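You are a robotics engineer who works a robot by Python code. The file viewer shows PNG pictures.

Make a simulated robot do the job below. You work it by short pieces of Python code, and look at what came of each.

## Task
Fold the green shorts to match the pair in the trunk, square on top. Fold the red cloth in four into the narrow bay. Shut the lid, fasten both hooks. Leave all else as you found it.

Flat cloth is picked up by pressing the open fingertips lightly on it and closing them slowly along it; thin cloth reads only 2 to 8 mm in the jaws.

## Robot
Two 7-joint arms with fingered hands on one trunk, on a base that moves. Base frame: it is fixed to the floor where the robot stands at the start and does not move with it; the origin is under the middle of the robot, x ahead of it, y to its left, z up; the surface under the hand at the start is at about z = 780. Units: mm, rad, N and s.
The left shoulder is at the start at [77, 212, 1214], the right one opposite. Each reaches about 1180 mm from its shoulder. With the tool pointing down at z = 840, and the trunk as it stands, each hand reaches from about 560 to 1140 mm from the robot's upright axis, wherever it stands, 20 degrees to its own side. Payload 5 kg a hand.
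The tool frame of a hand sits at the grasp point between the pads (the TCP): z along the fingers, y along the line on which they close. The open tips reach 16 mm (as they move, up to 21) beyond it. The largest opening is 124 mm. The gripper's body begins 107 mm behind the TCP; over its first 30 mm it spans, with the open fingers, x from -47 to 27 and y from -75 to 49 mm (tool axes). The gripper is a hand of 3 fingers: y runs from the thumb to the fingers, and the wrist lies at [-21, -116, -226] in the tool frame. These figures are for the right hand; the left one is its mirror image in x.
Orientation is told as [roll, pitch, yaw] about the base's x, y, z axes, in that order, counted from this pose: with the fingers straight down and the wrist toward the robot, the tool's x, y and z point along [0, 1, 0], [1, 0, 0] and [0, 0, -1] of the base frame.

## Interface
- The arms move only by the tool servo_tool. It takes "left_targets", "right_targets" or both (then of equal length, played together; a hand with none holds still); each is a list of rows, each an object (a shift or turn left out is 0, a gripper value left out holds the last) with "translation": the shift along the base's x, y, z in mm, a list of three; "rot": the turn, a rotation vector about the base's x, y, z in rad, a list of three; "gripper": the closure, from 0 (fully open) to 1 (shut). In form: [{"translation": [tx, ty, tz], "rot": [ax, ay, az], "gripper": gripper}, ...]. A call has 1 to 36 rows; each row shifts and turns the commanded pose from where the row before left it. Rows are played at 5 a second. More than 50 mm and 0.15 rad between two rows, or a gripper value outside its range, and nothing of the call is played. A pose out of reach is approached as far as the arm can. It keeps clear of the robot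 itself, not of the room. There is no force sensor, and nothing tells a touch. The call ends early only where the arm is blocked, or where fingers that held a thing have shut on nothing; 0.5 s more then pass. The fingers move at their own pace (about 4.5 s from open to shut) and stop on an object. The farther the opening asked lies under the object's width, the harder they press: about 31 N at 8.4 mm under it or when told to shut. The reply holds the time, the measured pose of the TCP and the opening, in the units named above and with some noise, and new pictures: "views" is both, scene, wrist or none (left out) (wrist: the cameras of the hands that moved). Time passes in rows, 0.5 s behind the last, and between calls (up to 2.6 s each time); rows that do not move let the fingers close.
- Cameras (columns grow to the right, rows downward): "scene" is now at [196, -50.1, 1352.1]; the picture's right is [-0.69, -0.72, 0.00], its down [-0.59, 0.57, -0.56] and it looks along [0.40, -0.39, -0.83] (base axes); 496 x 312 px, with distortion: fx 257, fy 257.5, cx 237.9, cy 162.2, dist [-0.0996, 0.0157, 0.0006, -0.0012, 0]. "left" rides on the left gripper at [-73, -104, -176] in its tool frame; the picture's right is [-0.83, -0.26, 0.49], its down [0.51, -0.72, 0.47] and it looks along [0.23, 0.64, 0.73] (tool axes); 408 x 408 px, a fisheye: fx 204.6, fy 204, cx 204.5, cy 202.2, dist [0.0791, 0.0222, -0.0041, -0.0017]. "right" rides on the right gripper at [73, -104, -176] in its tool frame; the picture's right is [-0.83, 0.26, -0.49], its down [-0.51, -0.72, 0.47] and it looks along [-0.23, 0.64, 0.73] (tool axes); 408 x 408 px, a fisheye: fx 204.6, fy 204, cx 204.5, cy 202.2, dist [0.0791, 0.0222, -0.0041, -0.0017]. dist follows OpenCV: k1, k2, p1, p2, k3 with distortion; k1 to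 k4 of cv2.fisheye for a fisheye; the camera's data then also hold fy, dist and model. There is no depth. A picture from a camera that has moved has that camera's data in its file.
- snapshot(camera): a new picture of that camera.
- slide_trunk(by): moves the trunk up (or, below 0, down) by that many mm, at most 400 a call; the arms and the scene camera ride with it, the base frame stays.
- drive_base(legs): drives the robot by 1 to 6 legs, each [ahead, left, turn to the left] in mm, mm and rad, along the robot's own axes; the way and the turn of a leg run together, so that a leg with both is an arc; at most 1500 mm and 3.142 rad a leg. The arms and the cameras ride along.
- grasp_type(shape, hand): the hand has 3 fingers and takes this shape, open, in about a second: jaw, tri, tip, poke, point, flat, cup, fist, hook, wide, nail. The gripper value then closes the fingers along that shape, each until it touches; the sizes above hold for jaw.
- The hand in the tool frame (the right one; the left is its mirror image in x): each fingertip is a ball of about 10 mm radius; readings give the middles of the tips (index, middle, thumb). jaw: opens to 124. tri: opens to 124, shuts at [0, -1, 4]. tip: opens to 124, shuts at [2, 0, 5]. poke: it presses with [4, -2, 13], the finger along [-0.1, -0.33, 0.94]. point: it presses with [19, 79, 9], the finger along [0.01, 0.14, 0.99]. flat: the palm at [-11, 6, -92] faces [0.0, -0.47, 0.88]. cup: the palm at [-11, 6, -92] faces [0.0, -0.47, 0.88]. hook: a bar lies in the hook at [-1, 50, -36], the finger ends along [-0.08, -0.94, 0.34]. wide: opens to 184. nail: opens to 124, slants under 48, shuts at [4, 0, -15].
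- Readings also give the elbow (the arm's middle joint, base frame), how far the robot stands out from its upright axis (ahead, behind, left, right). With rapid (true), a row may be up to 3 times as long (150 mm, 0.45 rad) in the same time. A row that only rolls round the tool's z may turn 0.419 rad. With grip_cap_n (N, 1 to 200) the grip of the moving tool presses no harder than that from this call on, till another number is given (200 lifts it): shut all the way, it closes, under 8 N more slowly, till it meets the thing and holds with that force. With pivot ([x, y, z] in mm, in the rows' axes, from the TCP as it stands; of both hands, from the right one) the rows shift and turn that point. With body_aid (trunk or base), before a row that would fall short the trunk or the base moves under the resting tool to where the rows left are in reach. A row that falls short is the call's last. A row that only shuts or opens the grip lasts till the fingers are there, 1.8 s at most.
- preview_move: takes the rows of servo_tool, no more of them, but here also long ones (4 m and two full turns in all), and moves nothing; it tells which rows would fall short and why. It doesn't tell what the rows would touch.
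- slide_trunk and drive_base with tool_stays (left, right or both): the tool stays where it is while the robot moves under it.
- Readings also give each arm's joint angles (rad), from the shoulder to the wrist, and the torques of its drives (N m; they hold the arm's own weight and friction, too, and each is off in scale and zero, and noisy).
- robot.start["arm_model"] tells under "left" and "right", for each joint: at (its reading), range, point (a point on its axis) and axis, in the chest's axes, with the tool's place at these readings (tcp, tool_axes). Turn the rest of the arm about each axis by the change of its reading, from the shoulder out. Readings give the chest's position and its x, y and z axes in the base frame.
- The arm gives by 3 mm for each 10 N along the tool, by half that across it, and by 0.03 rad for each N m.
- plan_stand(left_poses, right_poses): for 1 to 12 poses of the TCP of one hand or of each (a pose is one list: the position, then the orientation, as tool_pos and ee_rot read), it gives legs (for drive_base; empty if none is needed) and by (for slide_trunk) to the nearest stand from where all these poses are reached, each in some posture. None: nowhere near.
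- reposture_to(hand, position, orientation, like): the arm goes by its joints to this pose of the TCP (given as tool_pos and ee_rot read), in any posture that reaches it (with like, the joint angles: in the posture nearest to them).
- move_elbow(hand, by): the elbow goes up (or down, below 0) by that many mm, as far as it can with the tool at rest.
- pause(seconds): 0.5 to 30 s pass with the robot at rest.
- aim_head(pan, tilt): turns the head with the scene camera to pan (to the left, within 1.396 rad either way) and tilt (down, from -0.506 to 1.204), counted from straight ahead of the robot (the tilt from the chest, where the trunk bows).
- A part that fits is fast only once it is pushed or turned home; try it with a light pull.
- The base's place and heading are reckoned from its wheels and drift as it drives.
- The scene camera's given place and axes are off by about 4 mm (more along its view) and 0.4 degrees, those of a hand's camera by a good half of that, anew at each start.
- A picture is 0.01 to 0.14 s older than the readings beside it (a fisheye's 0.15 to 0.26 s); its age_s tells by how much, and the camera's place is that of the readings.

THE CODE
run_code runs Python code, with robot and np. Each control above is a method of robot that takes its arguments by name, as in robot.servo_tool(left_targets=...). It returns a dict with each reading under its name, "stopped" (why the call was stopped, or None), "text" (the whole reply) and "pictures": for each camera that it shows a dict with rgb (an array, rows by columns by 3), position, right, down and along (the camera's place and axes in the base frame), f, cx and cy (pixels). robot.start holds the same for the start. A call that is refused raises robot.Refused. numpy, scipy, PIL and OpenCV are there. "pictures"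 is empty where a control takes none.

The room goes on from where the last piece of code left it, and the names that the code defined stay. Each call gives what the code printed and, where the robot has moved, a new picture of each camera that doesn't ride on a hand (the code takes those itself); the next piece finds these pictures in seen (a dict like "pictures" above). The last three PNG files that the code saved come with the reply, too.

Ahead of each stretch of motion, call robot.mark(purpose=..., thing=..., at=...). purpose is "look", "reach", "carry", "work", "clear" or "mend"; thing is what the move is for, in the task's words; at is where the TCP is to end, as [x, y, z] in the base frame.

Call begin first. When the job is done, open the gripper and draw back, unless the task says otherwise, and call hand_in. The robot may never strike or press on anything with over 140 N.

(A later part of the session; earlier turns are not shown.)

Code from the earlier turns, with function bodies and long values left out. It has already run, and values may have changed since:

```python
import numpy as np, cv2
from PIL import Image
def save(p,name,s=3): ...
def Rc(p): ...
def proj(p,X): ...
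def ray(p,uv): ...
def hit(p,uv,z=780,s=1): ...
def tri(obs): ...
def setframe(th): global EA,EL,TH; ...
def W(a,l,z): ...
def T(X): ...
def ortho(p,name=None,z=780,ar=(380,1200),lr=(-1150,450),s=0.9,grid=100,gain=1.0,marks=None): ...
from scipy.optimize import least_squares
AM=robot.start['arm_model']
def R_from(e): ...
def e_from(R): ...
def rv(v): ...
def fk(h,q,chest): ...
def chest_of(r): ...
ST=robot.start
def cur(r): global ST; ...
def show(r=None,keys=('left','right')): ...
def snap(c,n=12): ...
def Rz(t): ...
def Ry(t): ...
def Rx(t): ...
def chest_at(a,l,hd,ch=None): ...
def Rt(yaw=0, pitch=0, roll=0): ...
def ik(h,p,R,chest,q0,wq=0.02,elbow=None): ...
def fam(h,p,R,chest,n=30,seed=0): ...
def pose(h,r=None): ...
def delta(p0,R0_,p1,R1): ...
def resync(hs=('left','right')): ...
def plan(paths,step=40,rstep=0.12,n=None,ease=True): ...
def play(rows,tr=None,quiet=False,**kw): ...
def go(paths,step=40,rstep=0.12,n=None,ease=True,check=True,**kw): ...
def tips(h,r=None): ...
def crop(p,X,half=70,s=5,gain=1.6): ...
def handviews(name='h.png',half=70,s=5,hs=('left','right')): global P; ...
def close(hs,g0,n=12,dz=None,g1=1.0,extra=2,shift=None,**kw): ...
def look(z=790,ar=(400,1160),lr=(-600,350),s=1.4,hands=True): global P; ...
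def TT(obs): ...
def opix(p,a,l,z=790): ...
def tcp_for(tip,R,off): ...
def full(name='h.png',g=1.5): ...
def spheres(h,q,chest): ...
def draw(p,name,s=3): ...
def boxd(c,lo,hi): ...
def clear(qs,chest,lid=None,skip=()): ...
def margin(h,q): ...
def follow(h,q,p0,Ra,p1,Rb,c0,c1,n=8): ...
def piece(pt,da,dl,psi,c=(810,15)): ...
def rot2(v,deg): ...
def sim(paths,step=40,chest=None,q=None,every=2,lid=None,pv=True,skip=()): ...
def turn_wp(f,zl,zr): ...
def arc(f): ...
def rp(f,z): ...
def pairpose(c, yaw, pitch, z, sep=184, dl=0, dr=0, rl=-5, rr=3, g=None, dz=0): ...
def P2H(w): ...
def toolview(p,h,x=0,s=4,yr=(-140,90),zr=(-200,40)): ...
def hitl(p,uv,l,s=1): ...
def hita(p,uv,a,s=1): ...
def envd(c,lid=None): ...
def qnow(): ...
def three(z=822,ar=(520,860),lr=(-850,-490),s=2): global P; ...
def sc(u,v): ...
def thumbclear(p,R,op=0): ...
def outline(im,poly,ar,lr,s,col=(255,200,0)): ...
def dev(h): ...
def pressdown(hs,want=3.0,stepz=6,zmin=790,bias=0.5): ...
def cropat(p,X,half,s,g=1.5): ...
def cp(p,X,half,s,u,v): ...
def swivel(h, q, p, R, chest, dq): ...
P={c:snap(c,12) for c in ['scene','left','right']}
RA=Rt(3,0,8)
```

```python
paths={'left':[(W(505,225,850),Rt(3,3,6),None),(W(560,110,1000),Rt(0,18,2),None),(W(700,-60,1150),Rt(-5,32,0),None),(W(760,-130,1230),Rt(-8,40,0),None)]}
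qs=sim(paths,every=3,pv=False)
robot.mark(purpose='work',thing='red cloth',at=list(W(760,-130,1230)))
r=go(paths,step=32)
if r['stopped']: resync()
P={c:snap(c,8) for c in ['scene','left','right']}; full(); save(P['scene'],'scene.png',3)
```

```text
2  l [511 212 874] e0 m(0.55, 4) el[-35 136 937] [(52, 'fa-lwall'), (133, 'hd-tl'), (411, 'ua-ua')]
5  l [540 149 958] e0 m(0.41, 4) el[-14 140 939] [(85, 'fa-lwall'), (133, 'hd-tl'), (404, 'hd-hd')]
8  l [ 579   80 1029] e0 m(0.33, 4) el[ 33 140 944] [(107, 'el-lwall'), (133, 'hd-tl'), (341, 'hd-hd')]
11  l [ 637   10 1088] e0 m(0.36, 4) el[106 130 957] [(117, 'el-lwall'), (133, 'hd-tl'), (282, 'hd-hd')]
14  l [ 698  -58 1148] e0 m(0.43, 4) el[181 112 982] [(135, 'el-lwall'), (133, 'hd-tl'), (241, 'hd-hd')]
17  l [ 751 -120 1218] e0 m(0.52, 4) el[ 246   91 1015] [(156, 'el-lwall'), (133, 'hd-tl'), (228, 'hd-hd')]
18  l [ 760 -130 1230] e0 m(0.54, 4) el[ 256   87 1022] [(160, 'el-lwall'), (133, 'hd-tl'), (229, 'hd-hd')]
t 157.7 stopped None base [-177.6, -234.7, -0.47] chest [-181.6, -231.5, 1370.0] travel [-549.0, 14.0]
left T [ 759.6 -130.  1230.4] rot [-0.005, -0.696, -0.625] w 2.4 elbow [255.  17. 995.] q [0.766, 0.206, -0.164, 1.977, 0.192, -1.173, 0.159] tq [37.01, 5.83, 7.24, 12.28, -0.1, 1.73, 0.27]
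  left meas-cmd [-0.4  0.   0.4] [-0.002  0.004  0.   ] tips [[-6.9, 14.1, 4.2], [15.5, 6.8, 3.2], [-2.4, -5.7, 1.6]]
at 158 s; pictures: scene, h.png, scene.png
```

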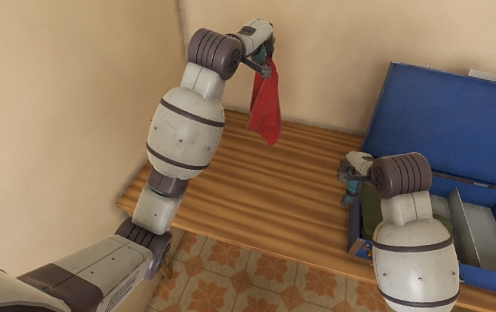

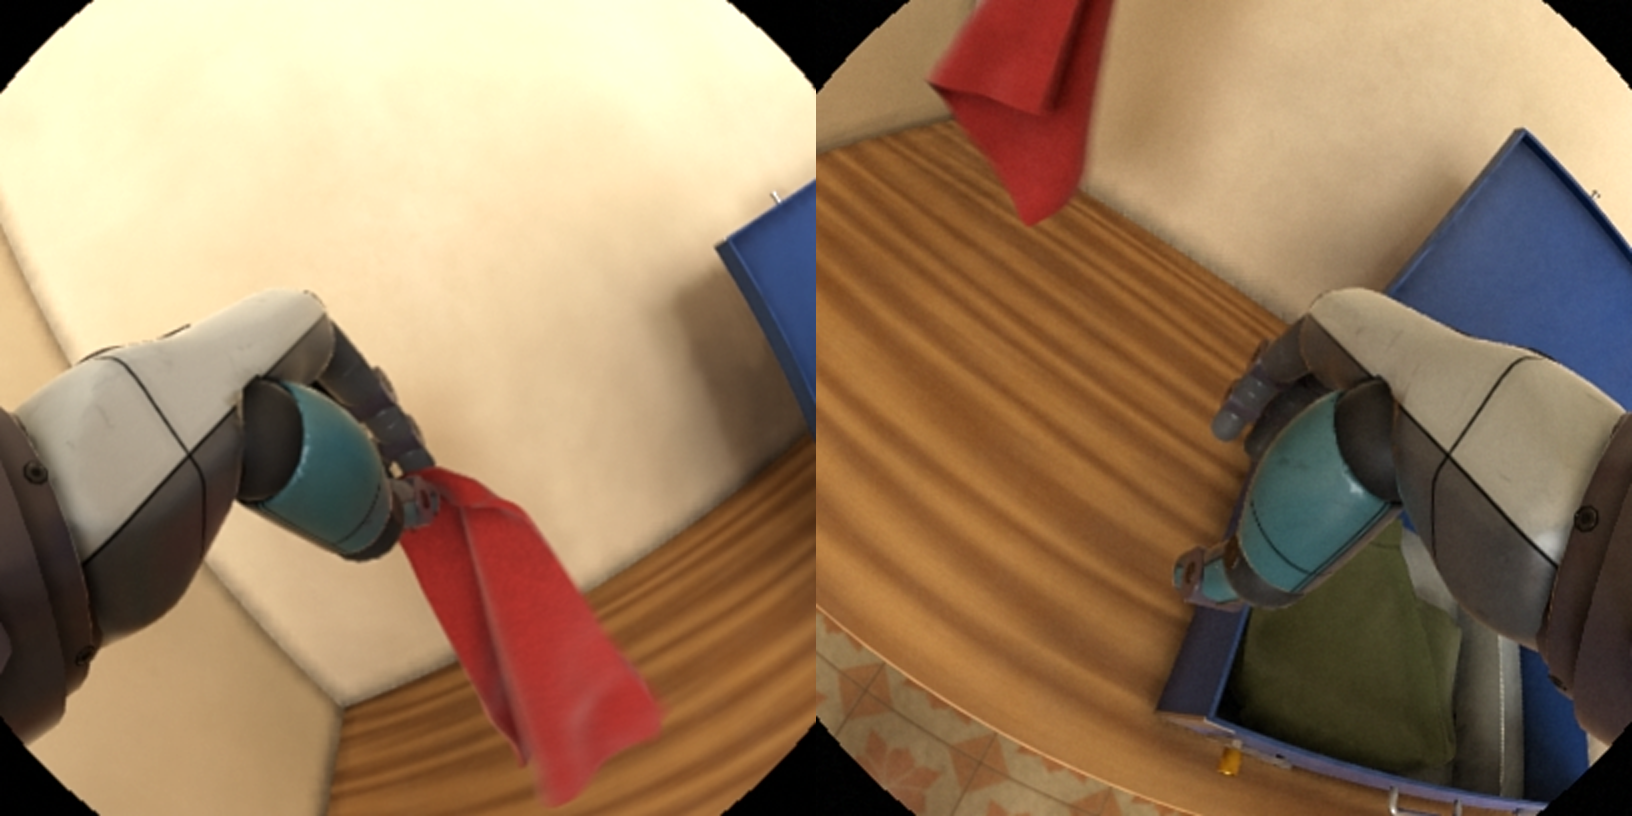

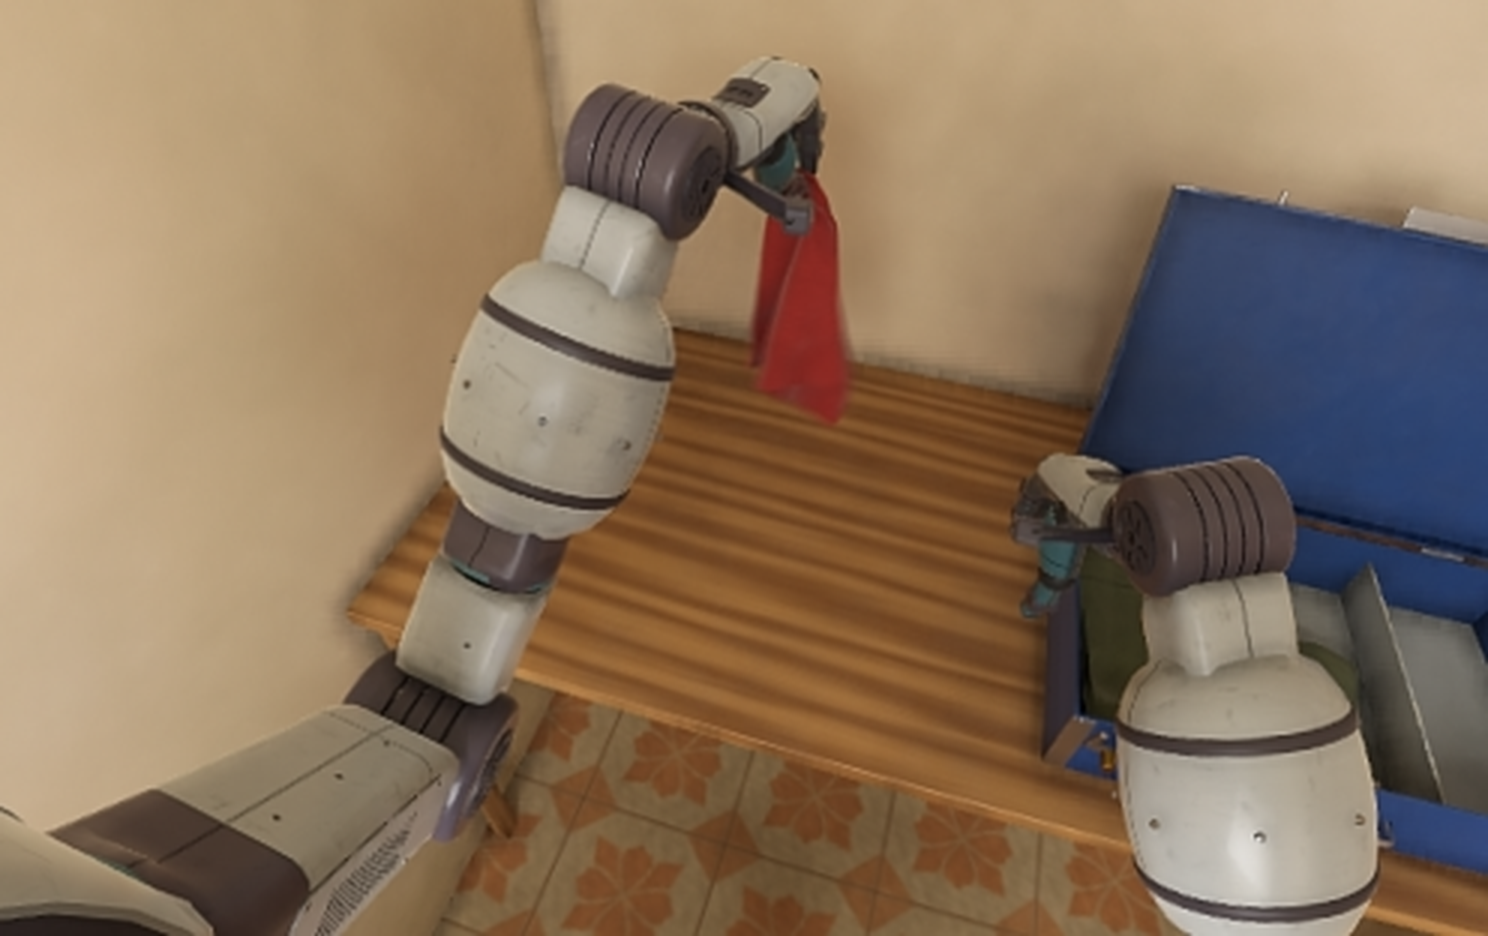

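```python
P={c:snap(c,4) for c in ['scene','left','right']}
X=W(770,-140,1000)
Image.fromarray(np.hstack([crop(P['scene'],X,60,5,1.3),crop(P['left'],W(770,-140,1080),100,3,1.3),cv2.resize(np.clip(P['right']['rgb'][0:150,30:180]*1.8,0,255).astype(np.uint8),None,fx=4,fy=4,interpolation=cv2.INTER_CUBIC)])).save('c.png')
print(np.round(proj(P['scene'],X)),np.round(proj(P['left'],W(770,-140,1080))))
```

```text
[266. 124.] [271. 322.]
at 161 s; pictures: c.png
```

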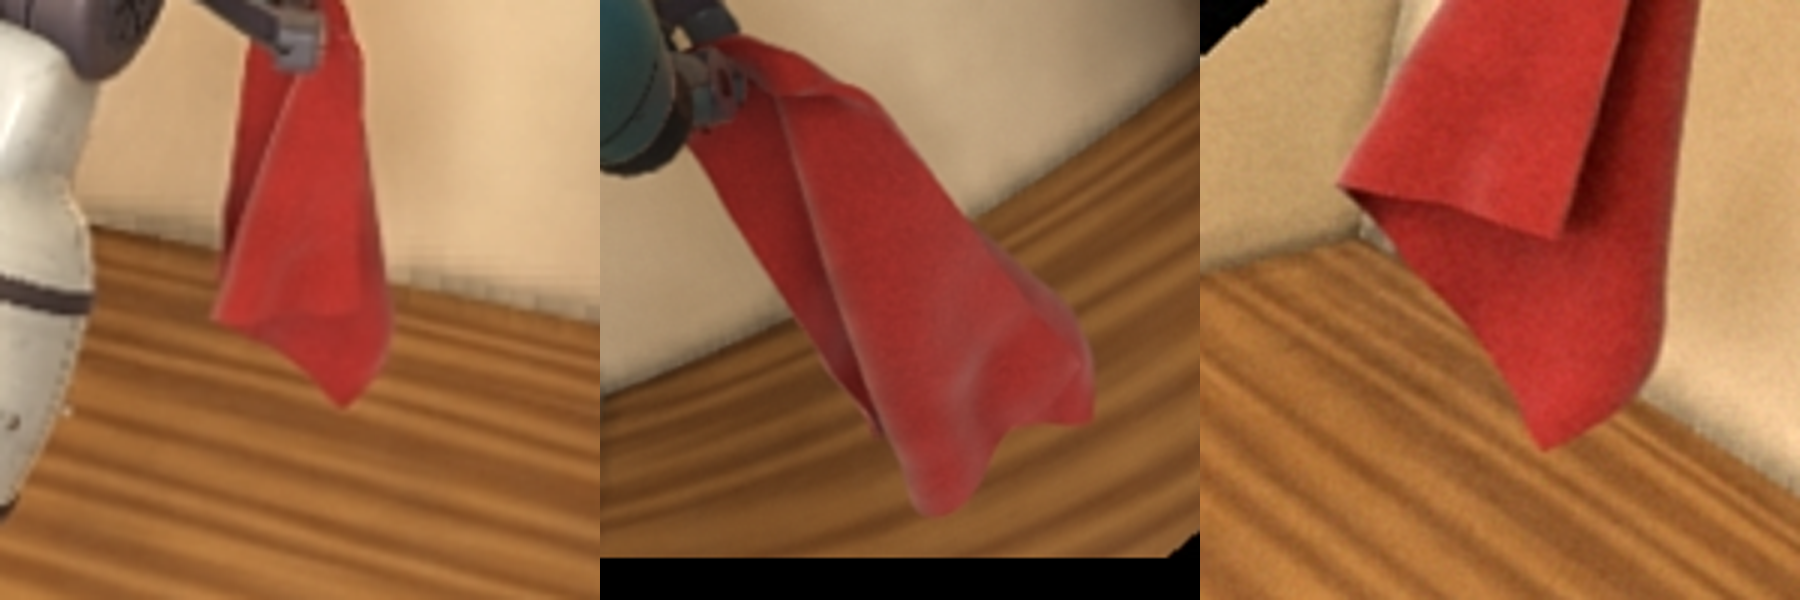

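```python
def o_s(u,v): return (P['scene'],((u+.5)/5-.5+266-60,(v+.5)/5-.5+124-60),1)
def o_l(u,v): return (P['left'],((u-600+.5)/3-.5+271-100,(v+.5)/3-.5+322-100),1)
def o_r(u,v): return (P['right'],((u-1200+.5)/4-.5+30,(v+.5)/4-.5),1)
print('bottom',TT([o_s(345,408),o_l(1090,420),o_r(1545,451)]))
print('fold end',TT([o_s(212,320),o_l(935,515),o_r(1338,186)]))
for nm,o in [('s',o_s(335,312)),('l',o_l(1085,350))]: print('side corner',nm,TT([o,o_r(1560,240)]))
print('other corner',TT([o_s(222,280),o_l(878,437)]))
```

```text
bottom (array([ 762., -187.,  926.]), [5.9, 2.6, 4.9])
fold end (array([ 704., -105., 1023.]), [8.3, 6.5, 3.8])
side corner s (array([ 755., -171., 1018.]), [7.2, 7.2])
side corner l (array([ 728., -197., 1037.]), [1.7, 1.7])
other corner (array([ 752.,  -93., 1020.]), [3.0, 3.0])
at 161 s; pictures: none, as the robot has not moved
```

```python
paths={'left':[(W(680,-185,1165),Rt(-5,38,0),None),(W(620,-205,1090),Rt(0,32,0),None),(W(655,-125,1000),Rt(0,24,0),None),(W(695,-35,905),Rt(-5,15,0),None),(W(730,50,840),Rt(-10,8,0),None)]}
qs=sim(paths,every=3,pv=False)
robot.mark(purpose='work',thing='red cloth',at=list(W(730,50,840)))
r=go(paths,step=28)
if r['stopped']: resync()
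P={c:snap(c,8) for c in ['scene','left','right']}; full()
ar=(500,860);lr=(-330,110)
Image.fromarray(np.hstack([ortho(P[c],None,z=790,ar=ar,lr=lr,s=1.8,grid=50,gain=1.6) for c in ['left','right']])).save('o1.png')
```

```text
2  l [ 696 -176 1181] e0 m(0.39, 4) el[203   6 958] [(223, 'el-table'), (134, 'hd-tl'), (145, 'hd-hd')]
5  l [ 622 -206 1099] e0 m(0.28, 4) el[140  13 929] [(234, 'el-lwall'), (134, 'hd-tl'), (73, 'hd-hd')]
8  l [ 646 -145 1019] e0 m(0.4, 4) el[119  60 933] [(187, 'el-lwall'), (134, 'hd-tl'), (115, 'hd-hd')]
11  l [679 -71 941] e0 m(0.6, 4) el[114  88 941] [(159, 'el-lwall'), (134, 'hd-tl'), (211, 'hd-hd')]
14  l [713   7 870] e0 m(0.8, 2) el[134 105 956] [(131, 'hd-table'), (134, 'hd-tl'), (319, 'hd-hd')]
16  l [730  50 840] e0 m(0.82, 2) el[154 113 968] [(99, 'hd-table'), (134, 'hd-tl'), (377, 'hd-hd')]
t 166.4 stopped None base [-177.6, -234.7, -0.47] chest [-182.0, -231.6, 1370.2] travel [-549.0, 14.0]
left T [729.9  50.2 839.8] rot [-0.002, -0.143, -0.658] w 0.5 elbow [ 154.  168. 1000.] q [0.574, 0.557, -0.302, 1.501, 0.595, -0.953, 0.051] tq [32.09, 17.89, 13.85, 15.24, 0.09, 1.14, 0.19]
  left meas-cmd [-0.1  0.2 -0.2] [-0.004 -0.001  0.005] tips [[-4.2, 12.8, 4.5], [15.7, 6.1, 2.6], [-1.1, -6.7, 1.9]]
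at 166 s; pictures: scene, h.png, o1.png
```

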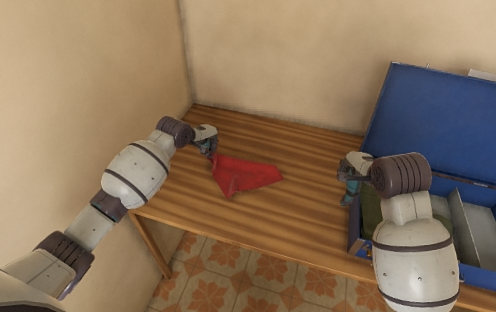

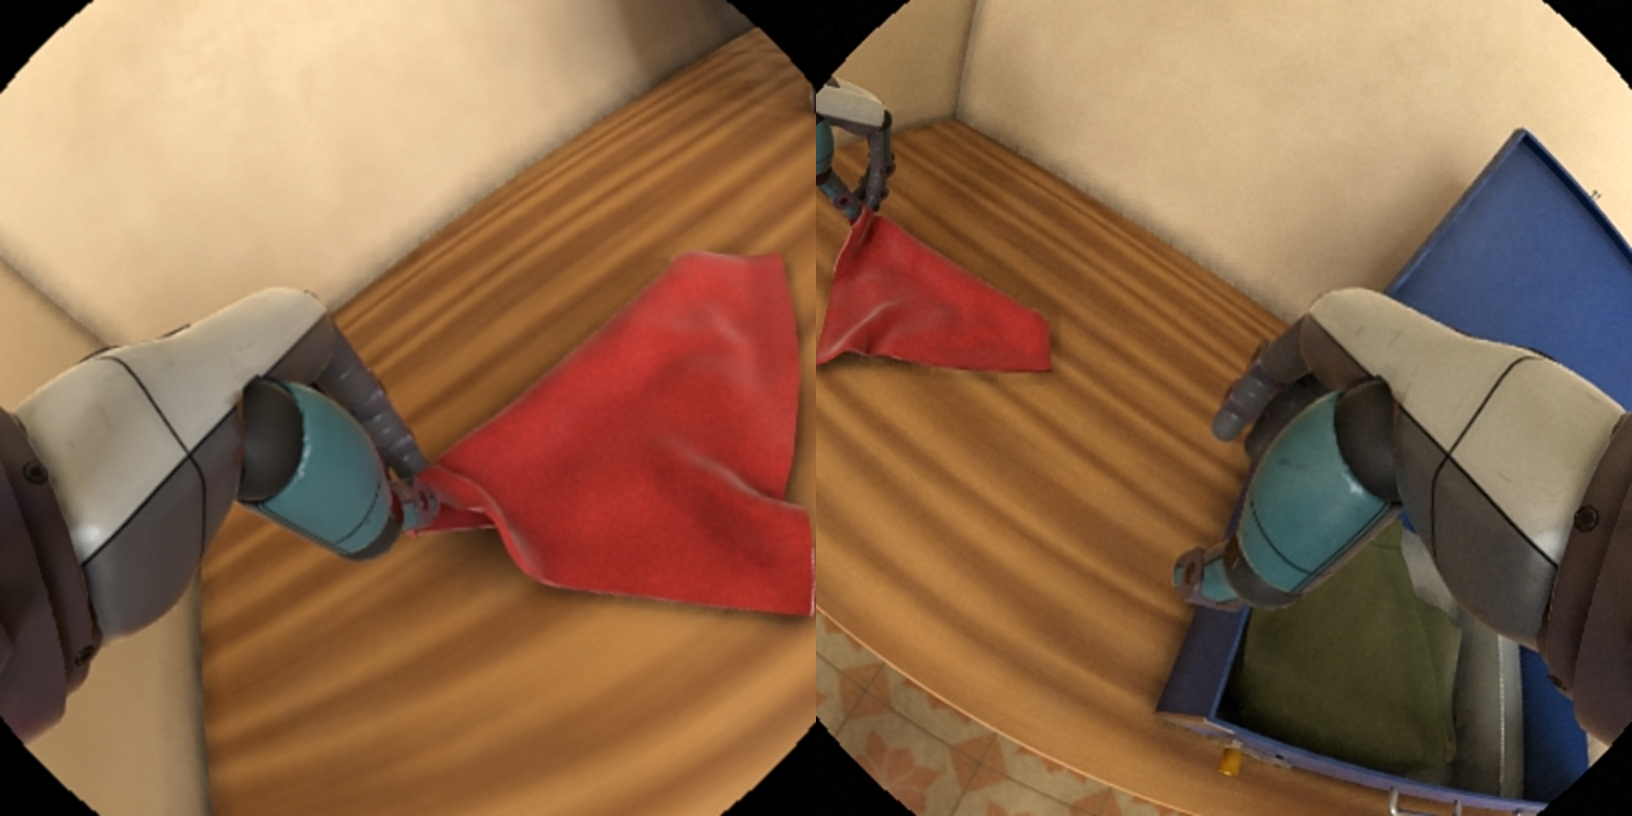

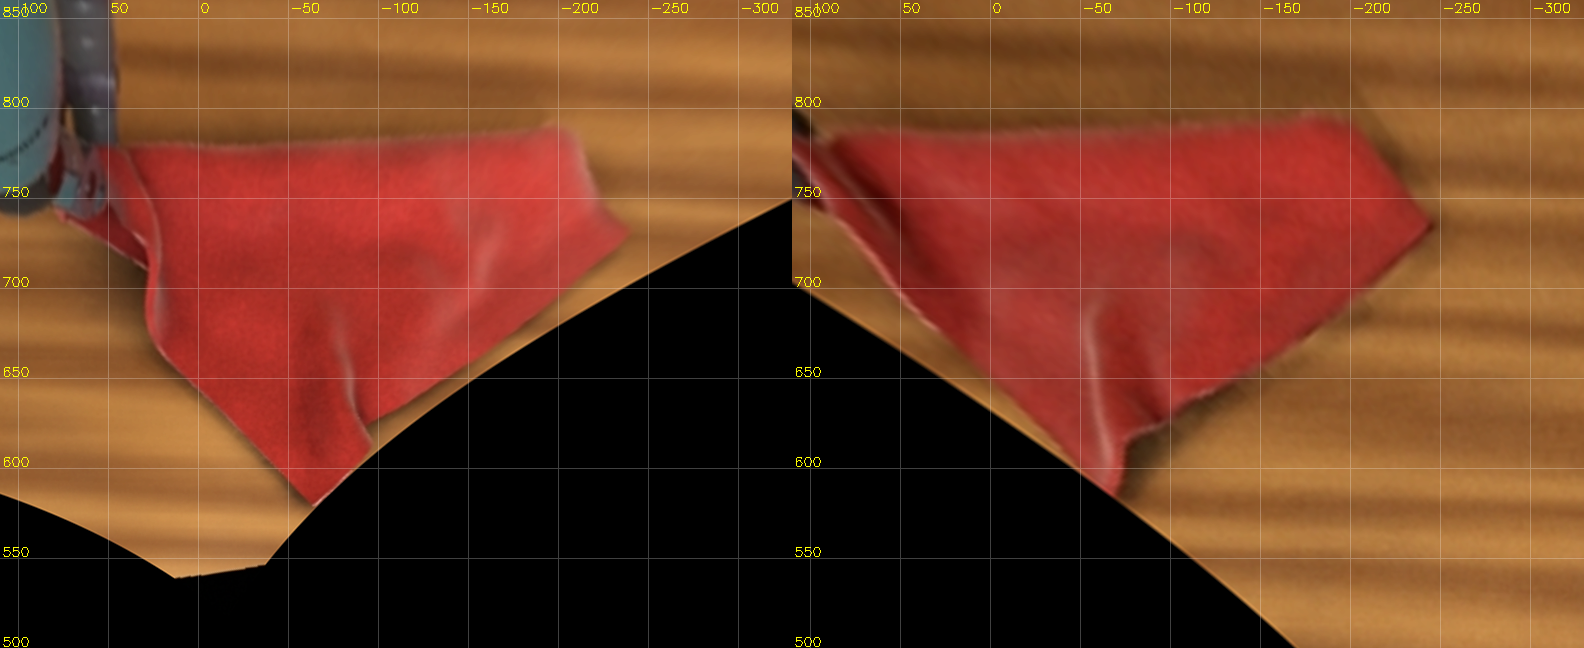

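```python
ortho(P['scene'],'o1.png',z=786,ar=(500,860),lr=(-330,110),s=3,grid=20,gain=1.3)
Image.fromarray(crop(P['left'],pose('left')[0],60,7,1.8)).save('c.png')
```

```text
at 166 s; pictures: o1.png, c.png
```

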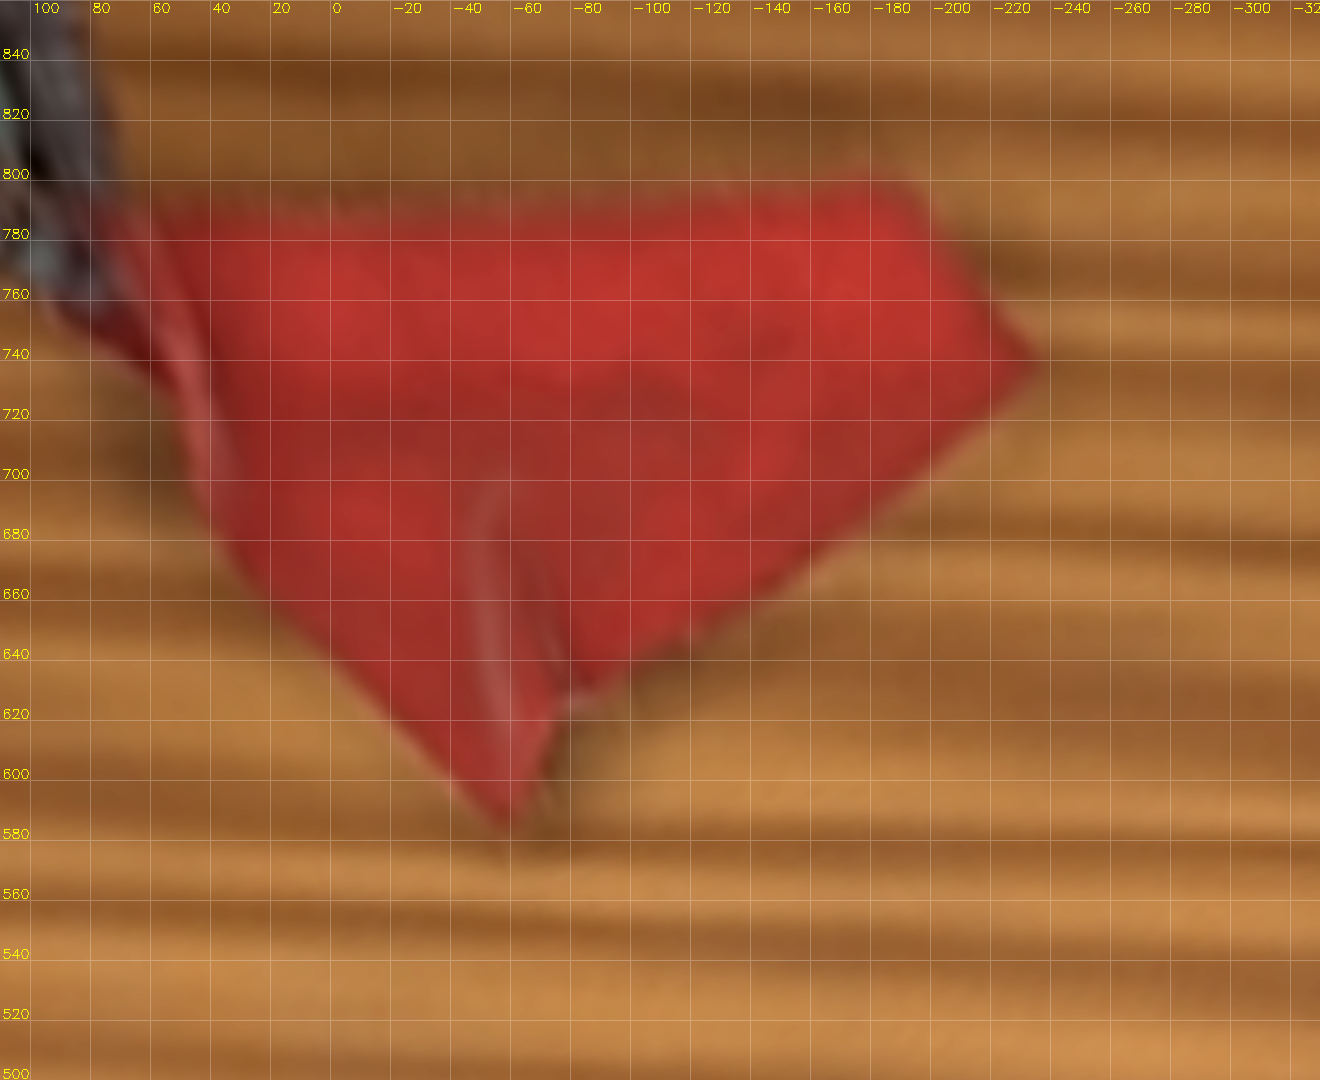

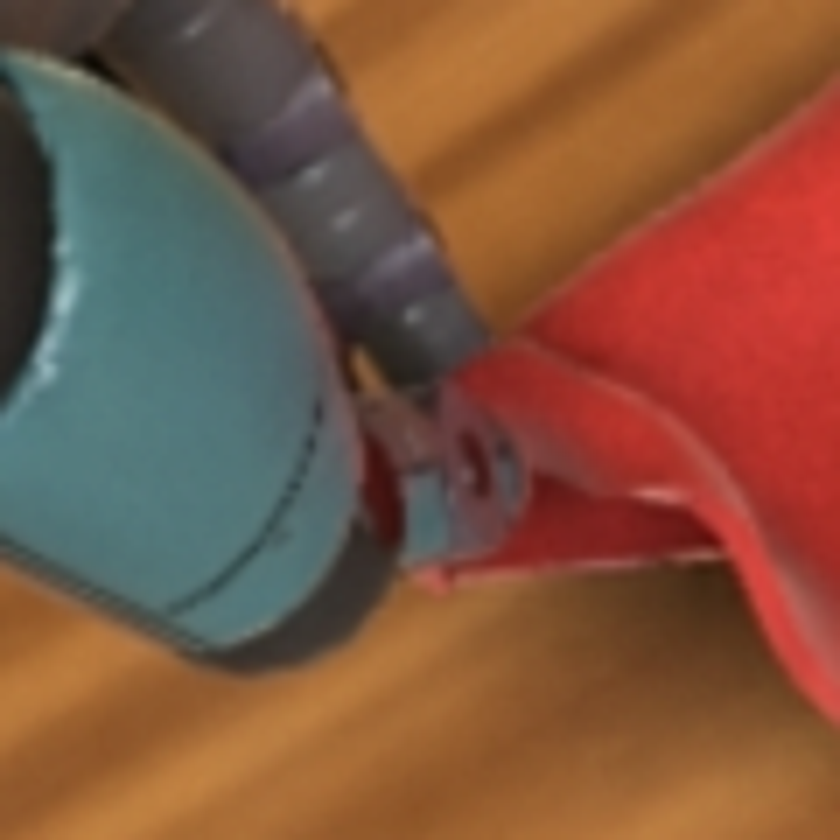

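```python
RD=Rt(12,0,0)
paths={'right':[(W(600,-230,925),Rt(10,3,2),0.62),(W(614,-54,835),RD,0.62)]}
qs=sim(paths,every=3,pv=False)
robot.mark(purpose='reach',thing='red cloth',at=list(W(614,-54,797)))
r=go(paths,step=36)
if r['stopped']: resync()
print(clear(qnow(),chest_of(ST)))
P={c:snap(c,8) for c in ['scene','left','right']}
ortho(P['right'],'o1.png',z=786,ar=(520,760),lr=(-170,70),s=3.6,grid=20,gain=1.8,marks=tips('right'))
```

```text
2  r [ 597 -332  954] e0 m(0.47, 6) el[ 162 -599  938] [(79, 'el-lwall'), (155, 'fa-tf'), (291, 'hd-hd')]
5  r [ 600 -229  925] e0 m(0.51, 6) el[ 199 -564  950] [(79, 'el-lwall'), (148, 'fa-tf'), (187, 'hd-hd')]
8  r [ 606 -132  882] e0 m(0.51, 2) el[ 243 -521  973] [(79, 'el-lwall'), (138, 'hd-table'), (84, 'hd-hd')]
11  r [614 -54 835] e0 m(0.42, 2) el[ 280 -476 1002] [(79, 'el-lwall'), (90, 'hd-table'), (24, 'hd-hd')]
t 169.4 stopped None base [-177.7, -234.7, -0.47] chest [-181.4, -232.1, 1369.9] travel [-549.0, 14.0]
right T [613.6 -53.3 835.6] rot [0.002, -0.003, -0.279] w 47.0 elbow [ 254. -455.  982.] q [0.77, -0.03, -0.944, 1.456, 0.014, -1.353, 0.778] tq [29.47, -12.28, 12.89, 15.29, -0.97, 0.92, 0.16]
  right meas-cmd [-0.4  0.7  0.6] [ 0.001 -0.003  0.   ] tips [[8.0, 33.5, 5.3], [-15.1, 32.9, 5.0], [0.2, -35.2, 4.3]]
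{'left': (79, 'el-lwall'), 'right': (91, 'hd-table'), 'arms': (23, 'hd-hd')}
at 169 s; pictures: scene, o1.png
```

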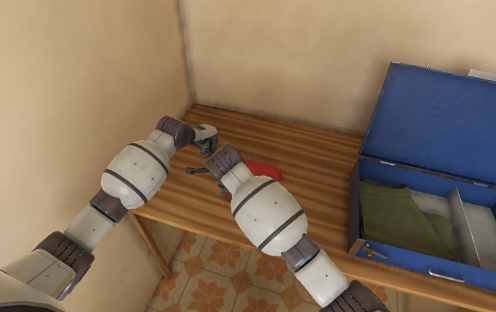

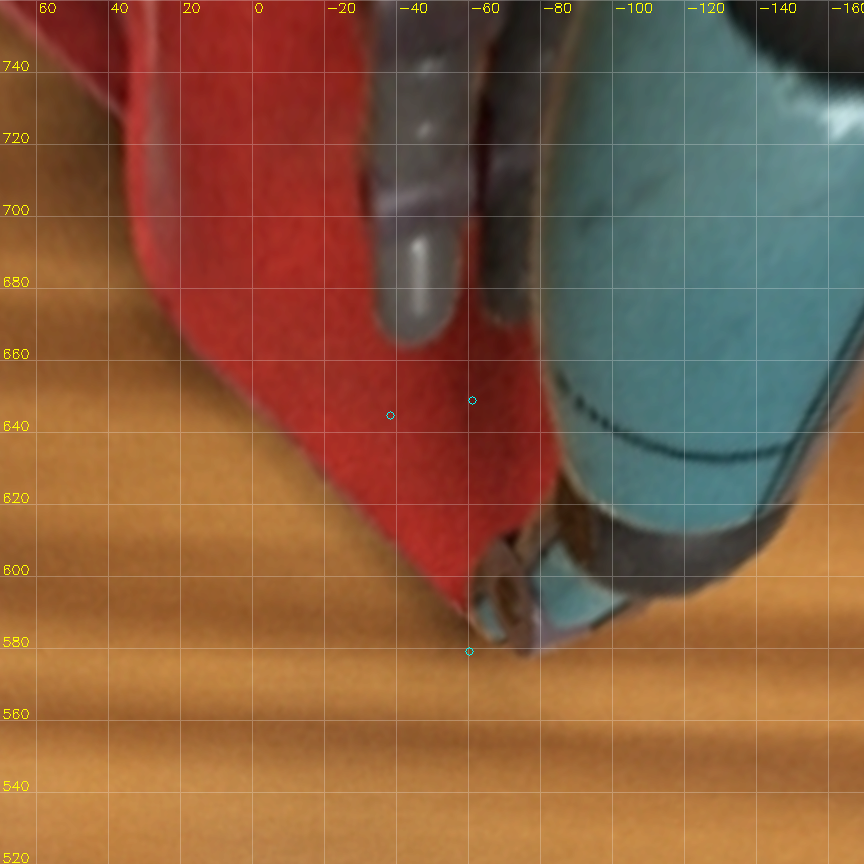

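```python
r=go({'right':[(W(622,-60,812),RD,None),(W(622,-60,795.5),RD,None)]},step=13)
pressdown(['right'],want=2.5,stepz=3,zmin=788,bias=0.4)
robot.mark(purpose='work',thing='red cloth',at=list(W(622,-60,797)))
r=close(['right'],0.62,n=10)
handviews(half=90,s=4)
```

```text
t 170.7 stopped None base [-177.7, -234.7, -0.47] chest [-182.2, -231.8, 1370.3] travel [-549.0, 14.0]
right T [621.6 -59.  799.2] rot [0.003, -0.01, -0.279] w 47.2 elbow [ 246. -457.  977.] q [0.75, -0.028, -0.944, 1.388, -0.003, -1.265, 0.782] tq [24.59, -10.12, 9.82, 12.79, -0.3, -0.17, 0.13]
  right meas-cmd [-0.4  1.   3.7] [ 0.   -0.01  0.  ] tips [[8.0, 33.5, 5.3], [-14.9, 33.1, 4.1], [0.2, -35.2, 4.3]]
t 173.8 stopped None base [-177.7, -234.7, -0.47] chest [-181.9, -231.7, 1370.1] travel [-549.0, 14.0]
right T [621.4 -58.  798.8] rot [0.005, -0.005, -0.279] w 6.5 elbow [ 246. -456.  977.] q [0.75, -0.028, -0.942, 1.386, 0.002, -1.269, 0.78] tq [26.56, -9.19, 11.79, 11.95, -1.05, -0.04, 0.02]
  right meas-cmd [-0.6  2.   3.3] [ 0.003 -0.006  0.   ] tips [[7.7, 13.3, 3.9], [-14.9, 9.2, 1.5], [-0.2, -7.1, 1.3]]
at 174 s; pictures: scene, h.png
```

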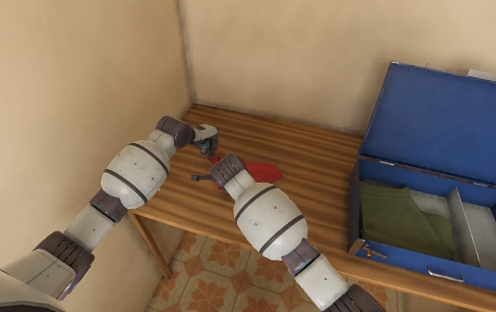

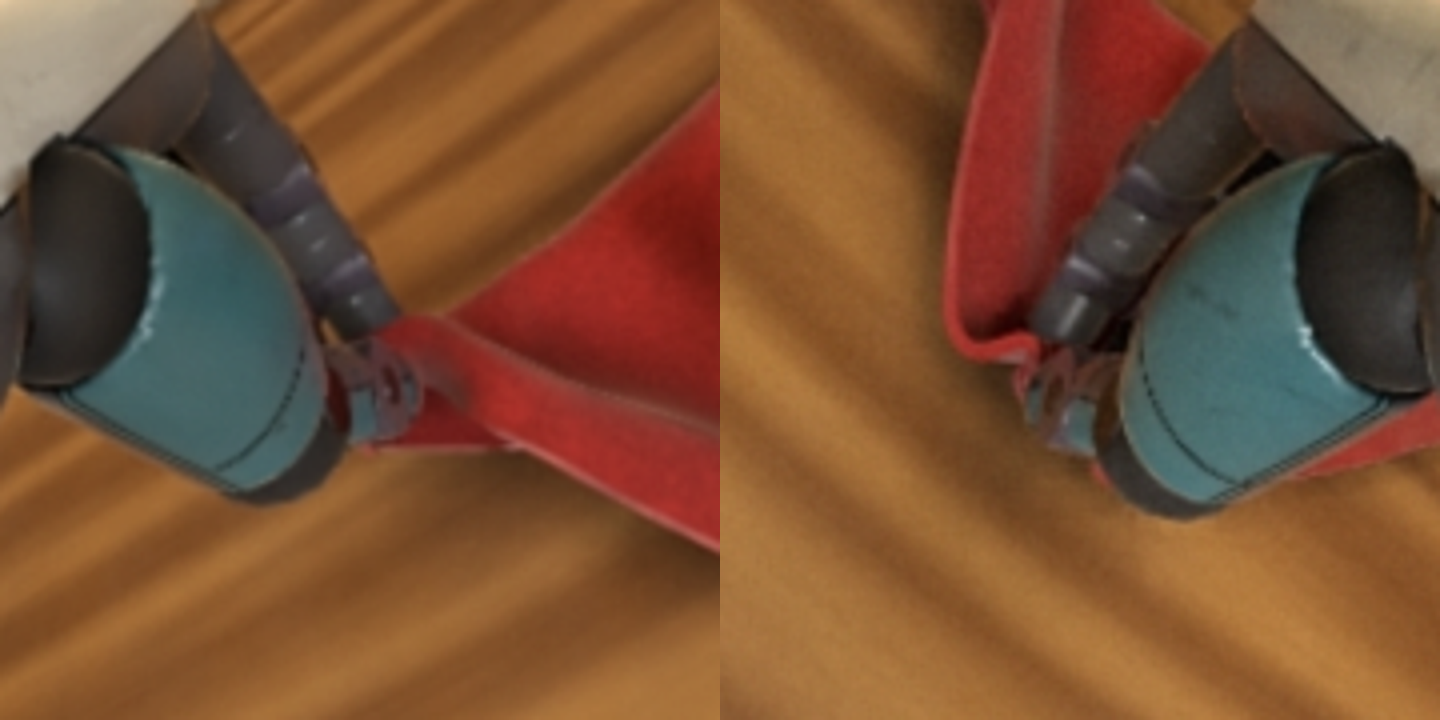

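```python
show()
def pp(a,l,z,pitch,sep=165,yaw=0,g=None): return pairpose((a,l),yaw,pitch,z,sep=sep,dl=-12,dr=12,rl=-7,rr=7,g=g)
w=[((W(725,35,875),Rt(-10,8,-2),None),(W(622,-85,850),Rt(12,3,3),None)),pp(660,-90,950,12,yaw=-18,sep=163),pp(630,-160,1045,20)]
qs=sim(P2H(w),pv=False)
robot.mark(purpose='work',thing='red cloth',at=list(w[-1][1][0]))
r=go(P2H(w),step=25)
if r['stopped']: resync()
r=cur(robot.aim_head(pan=0.15,tilt=0.8))
P={c:snap(c,4) for c in ['scene','left','right']}; full(); save(P['scene'],'scene.png',3)
```

```text
t 173.8 stopped None base [-177.7, -234.7, -0.47] chest [-181.9, -231.7, 1370.1] travel [-549.0, 14.0]
left T [729.5  49.8 840.1] rot [-0.002, -0.145, -0.656] w 0.5 elbow [ 153.  168. 1000.] q [0.574, 0.557, -0.302, 1.504, 0.593, -0.953, 0.052] tq [32.02, 18.77, 14.28, 15.13, 0.05, 1.31, 0.25]
right T [621.4 -58.  798.8] rot [0.005, -0.005, -0.279] w 6.5 elbow [ 246. -456.  977.] q [0.75, -0.028, -0.942, 1.386, 0.002, -1.269, 0.78] tq [26.56, -9.19, 11.79, 11.95, -1.05, -0.04, 0.02]
1  l [725  35 875] e0 m(0.95, 4) el[ 158  169 1003] r [622 -85 850] e0 m(0.45, 2) el[ 246 -492  975] [(78, 'el-lwall'), (106, 'hd-table'), (58, 'hd-hd')]
3  l [704   8 919] e0 m(0.89, 4) el[ 155  175 1005] r [ 630 -134  912] e0 m(0.51, 2) el[ 243 -522  972] [(72, 'el-lwall'), (160, 'fa-tf'), (68, 'hd-hd')]
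5  l [675 -25 969] e0 m(0.75, 4) el[ 142  178 1001] r [ 635 -184  971] e0 m(0.55, 6) el[ 240 -560  975] [(69, 'el-lwall'), (163, 'fa-tf'), (89, 'hd-hd')]
7  l [ 640  -66 1029] e0 m(0.48, 4) el[118 175 989] r [ 632 -231 1030] e0 m(0.5, 4) el[ 239 -628  990] [(72, 'el-lwall'), (174, 'fa-tf'), (95, 'hd-hd')]
8  l [ 630  -78 1045] e0 m(0.42, 4) el[116 171 985] r [ 630 -242 1045] e0 m(0.47, 4) el[ 239 -646  997] [(76, 'el-lwall'), (180, 'fa-tf'), (96, 'hd-hd')]
t 177.7 stopped None base [-177.6, -234.7, -0.47] chest [-181.8, -231.8, 1370.3] travel [-549.0, 14.0]
left T [ 629.5  -77.8 1045.4] rot [-0.12, -0.347, -0.694] w 0.8 elbow [117. 178. 990.] q [0.478, 0.576, -0.213, 2.094, 0.569, -1.176, 0.321] tq [26.17, 15.82, 12.7, 13.16, -0.18, 1.46, 0.23]
right T [ 629.3 -241.8 1045.1] rot [0.122, -0.349, -0.279] w 2.4 elbow [ 241. -650. 1000.] q [0.754, 0.372, -0.742, 2.047, 0.168, -1.316, 0.747] tq [28.75, 0.08, 16.21, 12.11, -1.06, 1.3, 0.12]
  left meas-cmd [-0.5 -0.3  0.4] [0.003 0.    0.005] tips [[-4.2, 12.8, 4.5], [14.8, 5.3, 4.1], [-2.4, -6.9, 1.7]]
  right meas-cmd [-0.7  0.7  0.1] [-0.  0.  0.] tips [[4.2, 13.9, 5.5], [-16.3, 6.8, 2.8], [-0.2, -6.9, 1.7]]
at 179 s; pictures: scene, h.png, scene.png
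```

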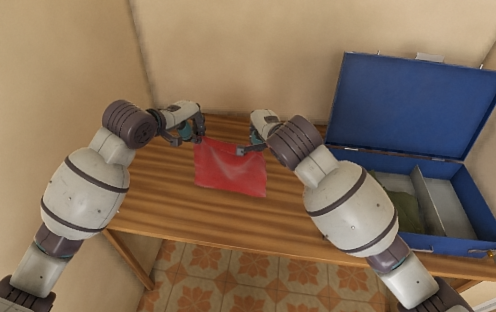

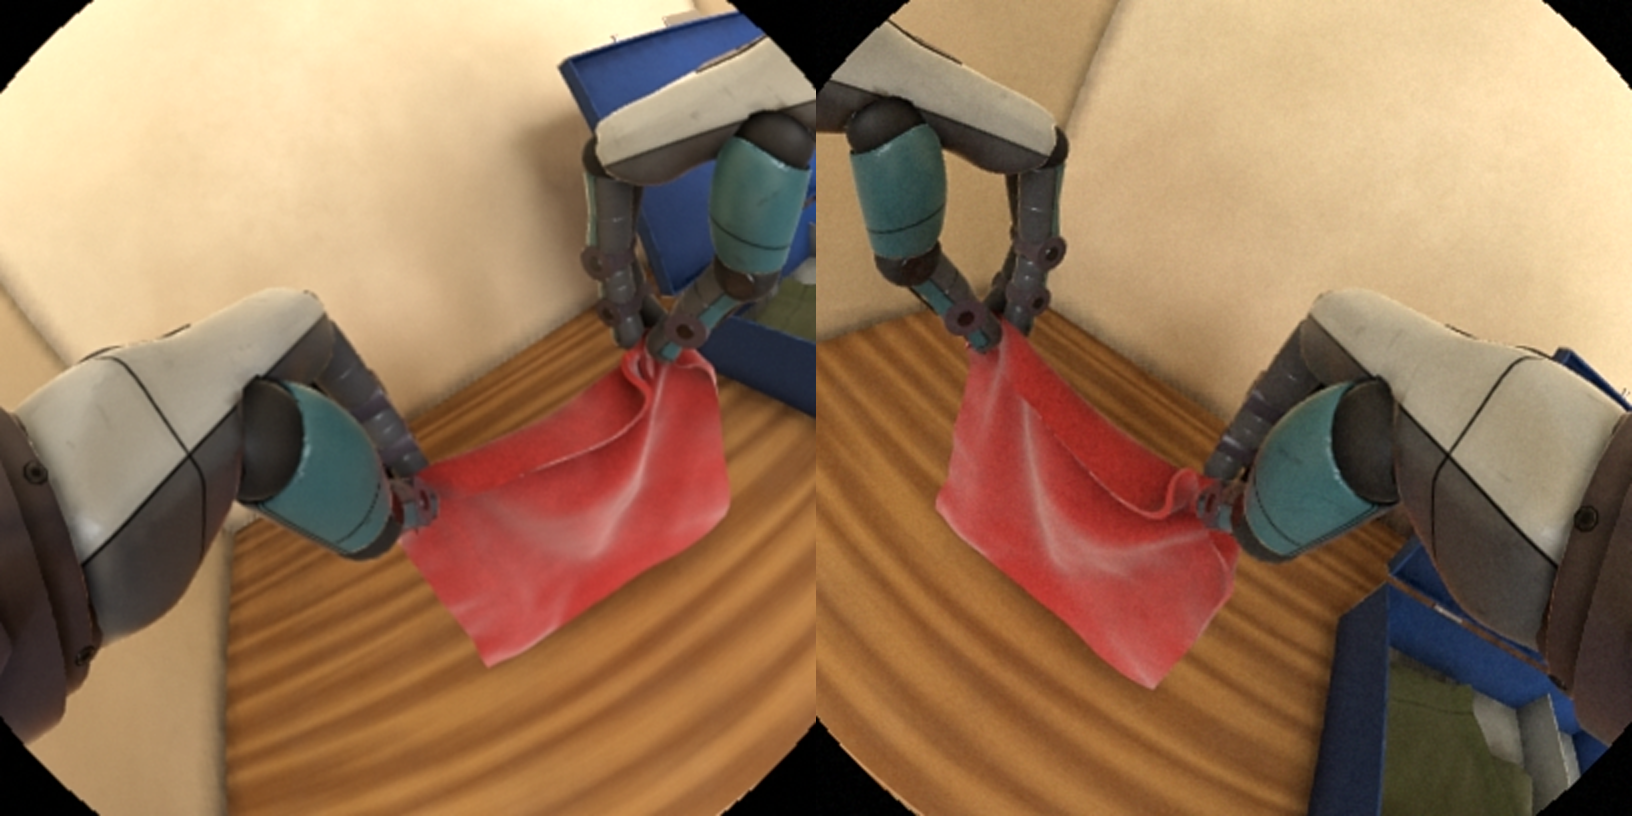

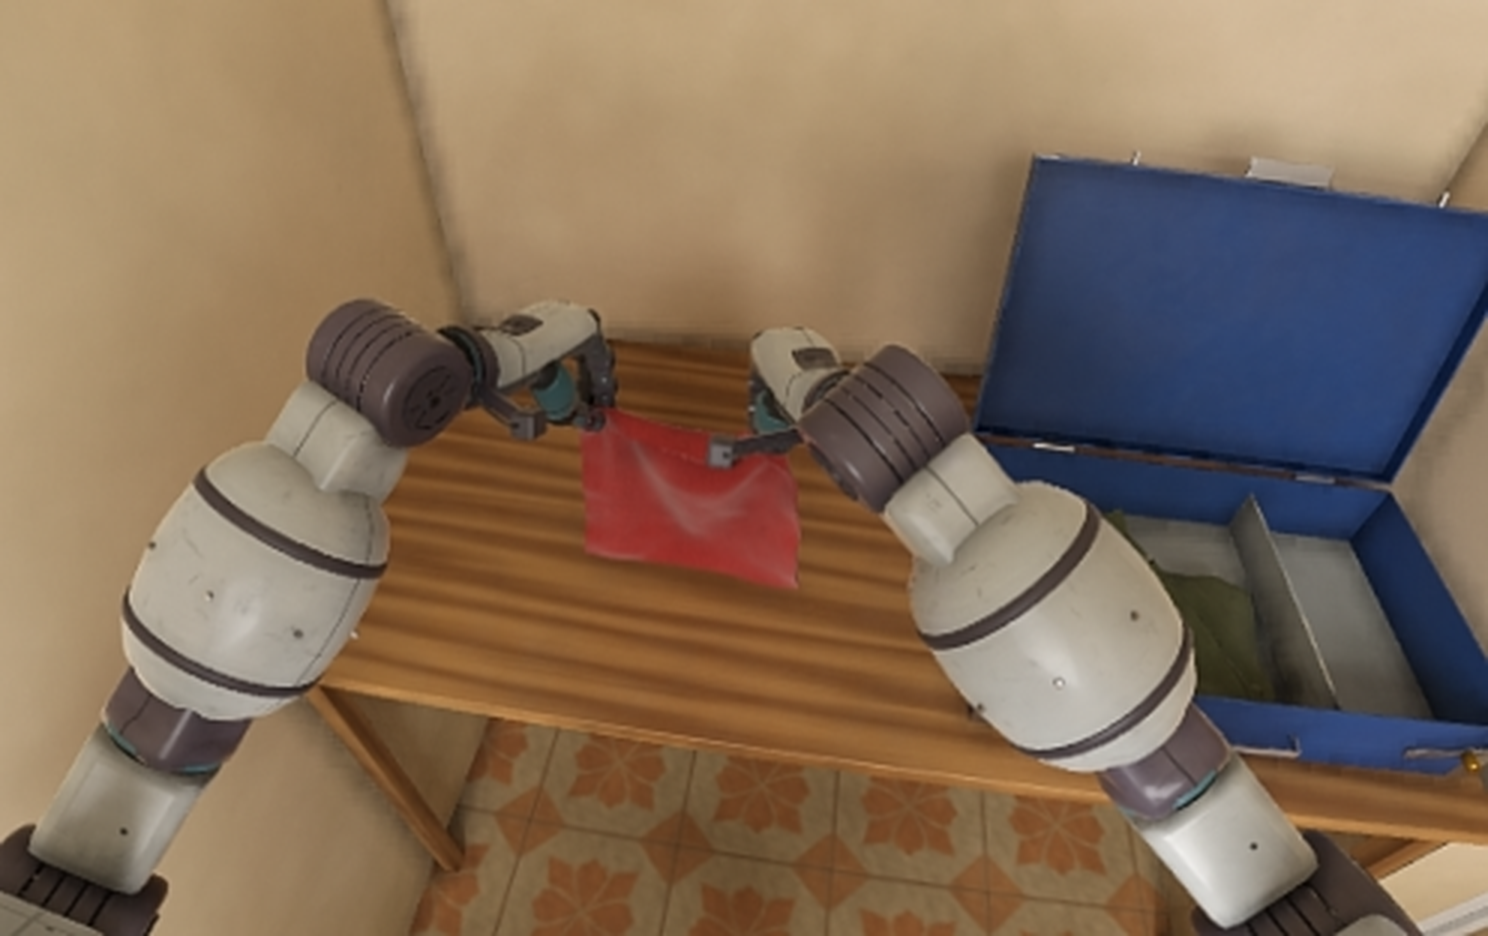

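```python
P={c:snap(c,4) for c in ['scene','left','right']}; full(); save(P['scene'],'scene.png',3)
print('BL',TT([(P['scene'],(585,552),3),(P['left'],(487,666),2),(P['right'],(937-816,508),2)]))
print('BR',TT([(P['scene'],(797,587),3),(P['left'],(729,507),2),(P['right'],(1153-816,688),2)]))
```

```text
BL (array([628., -37., 828.]), [3.9, 2.8, 2.4])
BR (array([ 600., -286.,  850.]), [1.4, 0.4, 1.6])
at 180 s; pictures: h.png, scene.png
```

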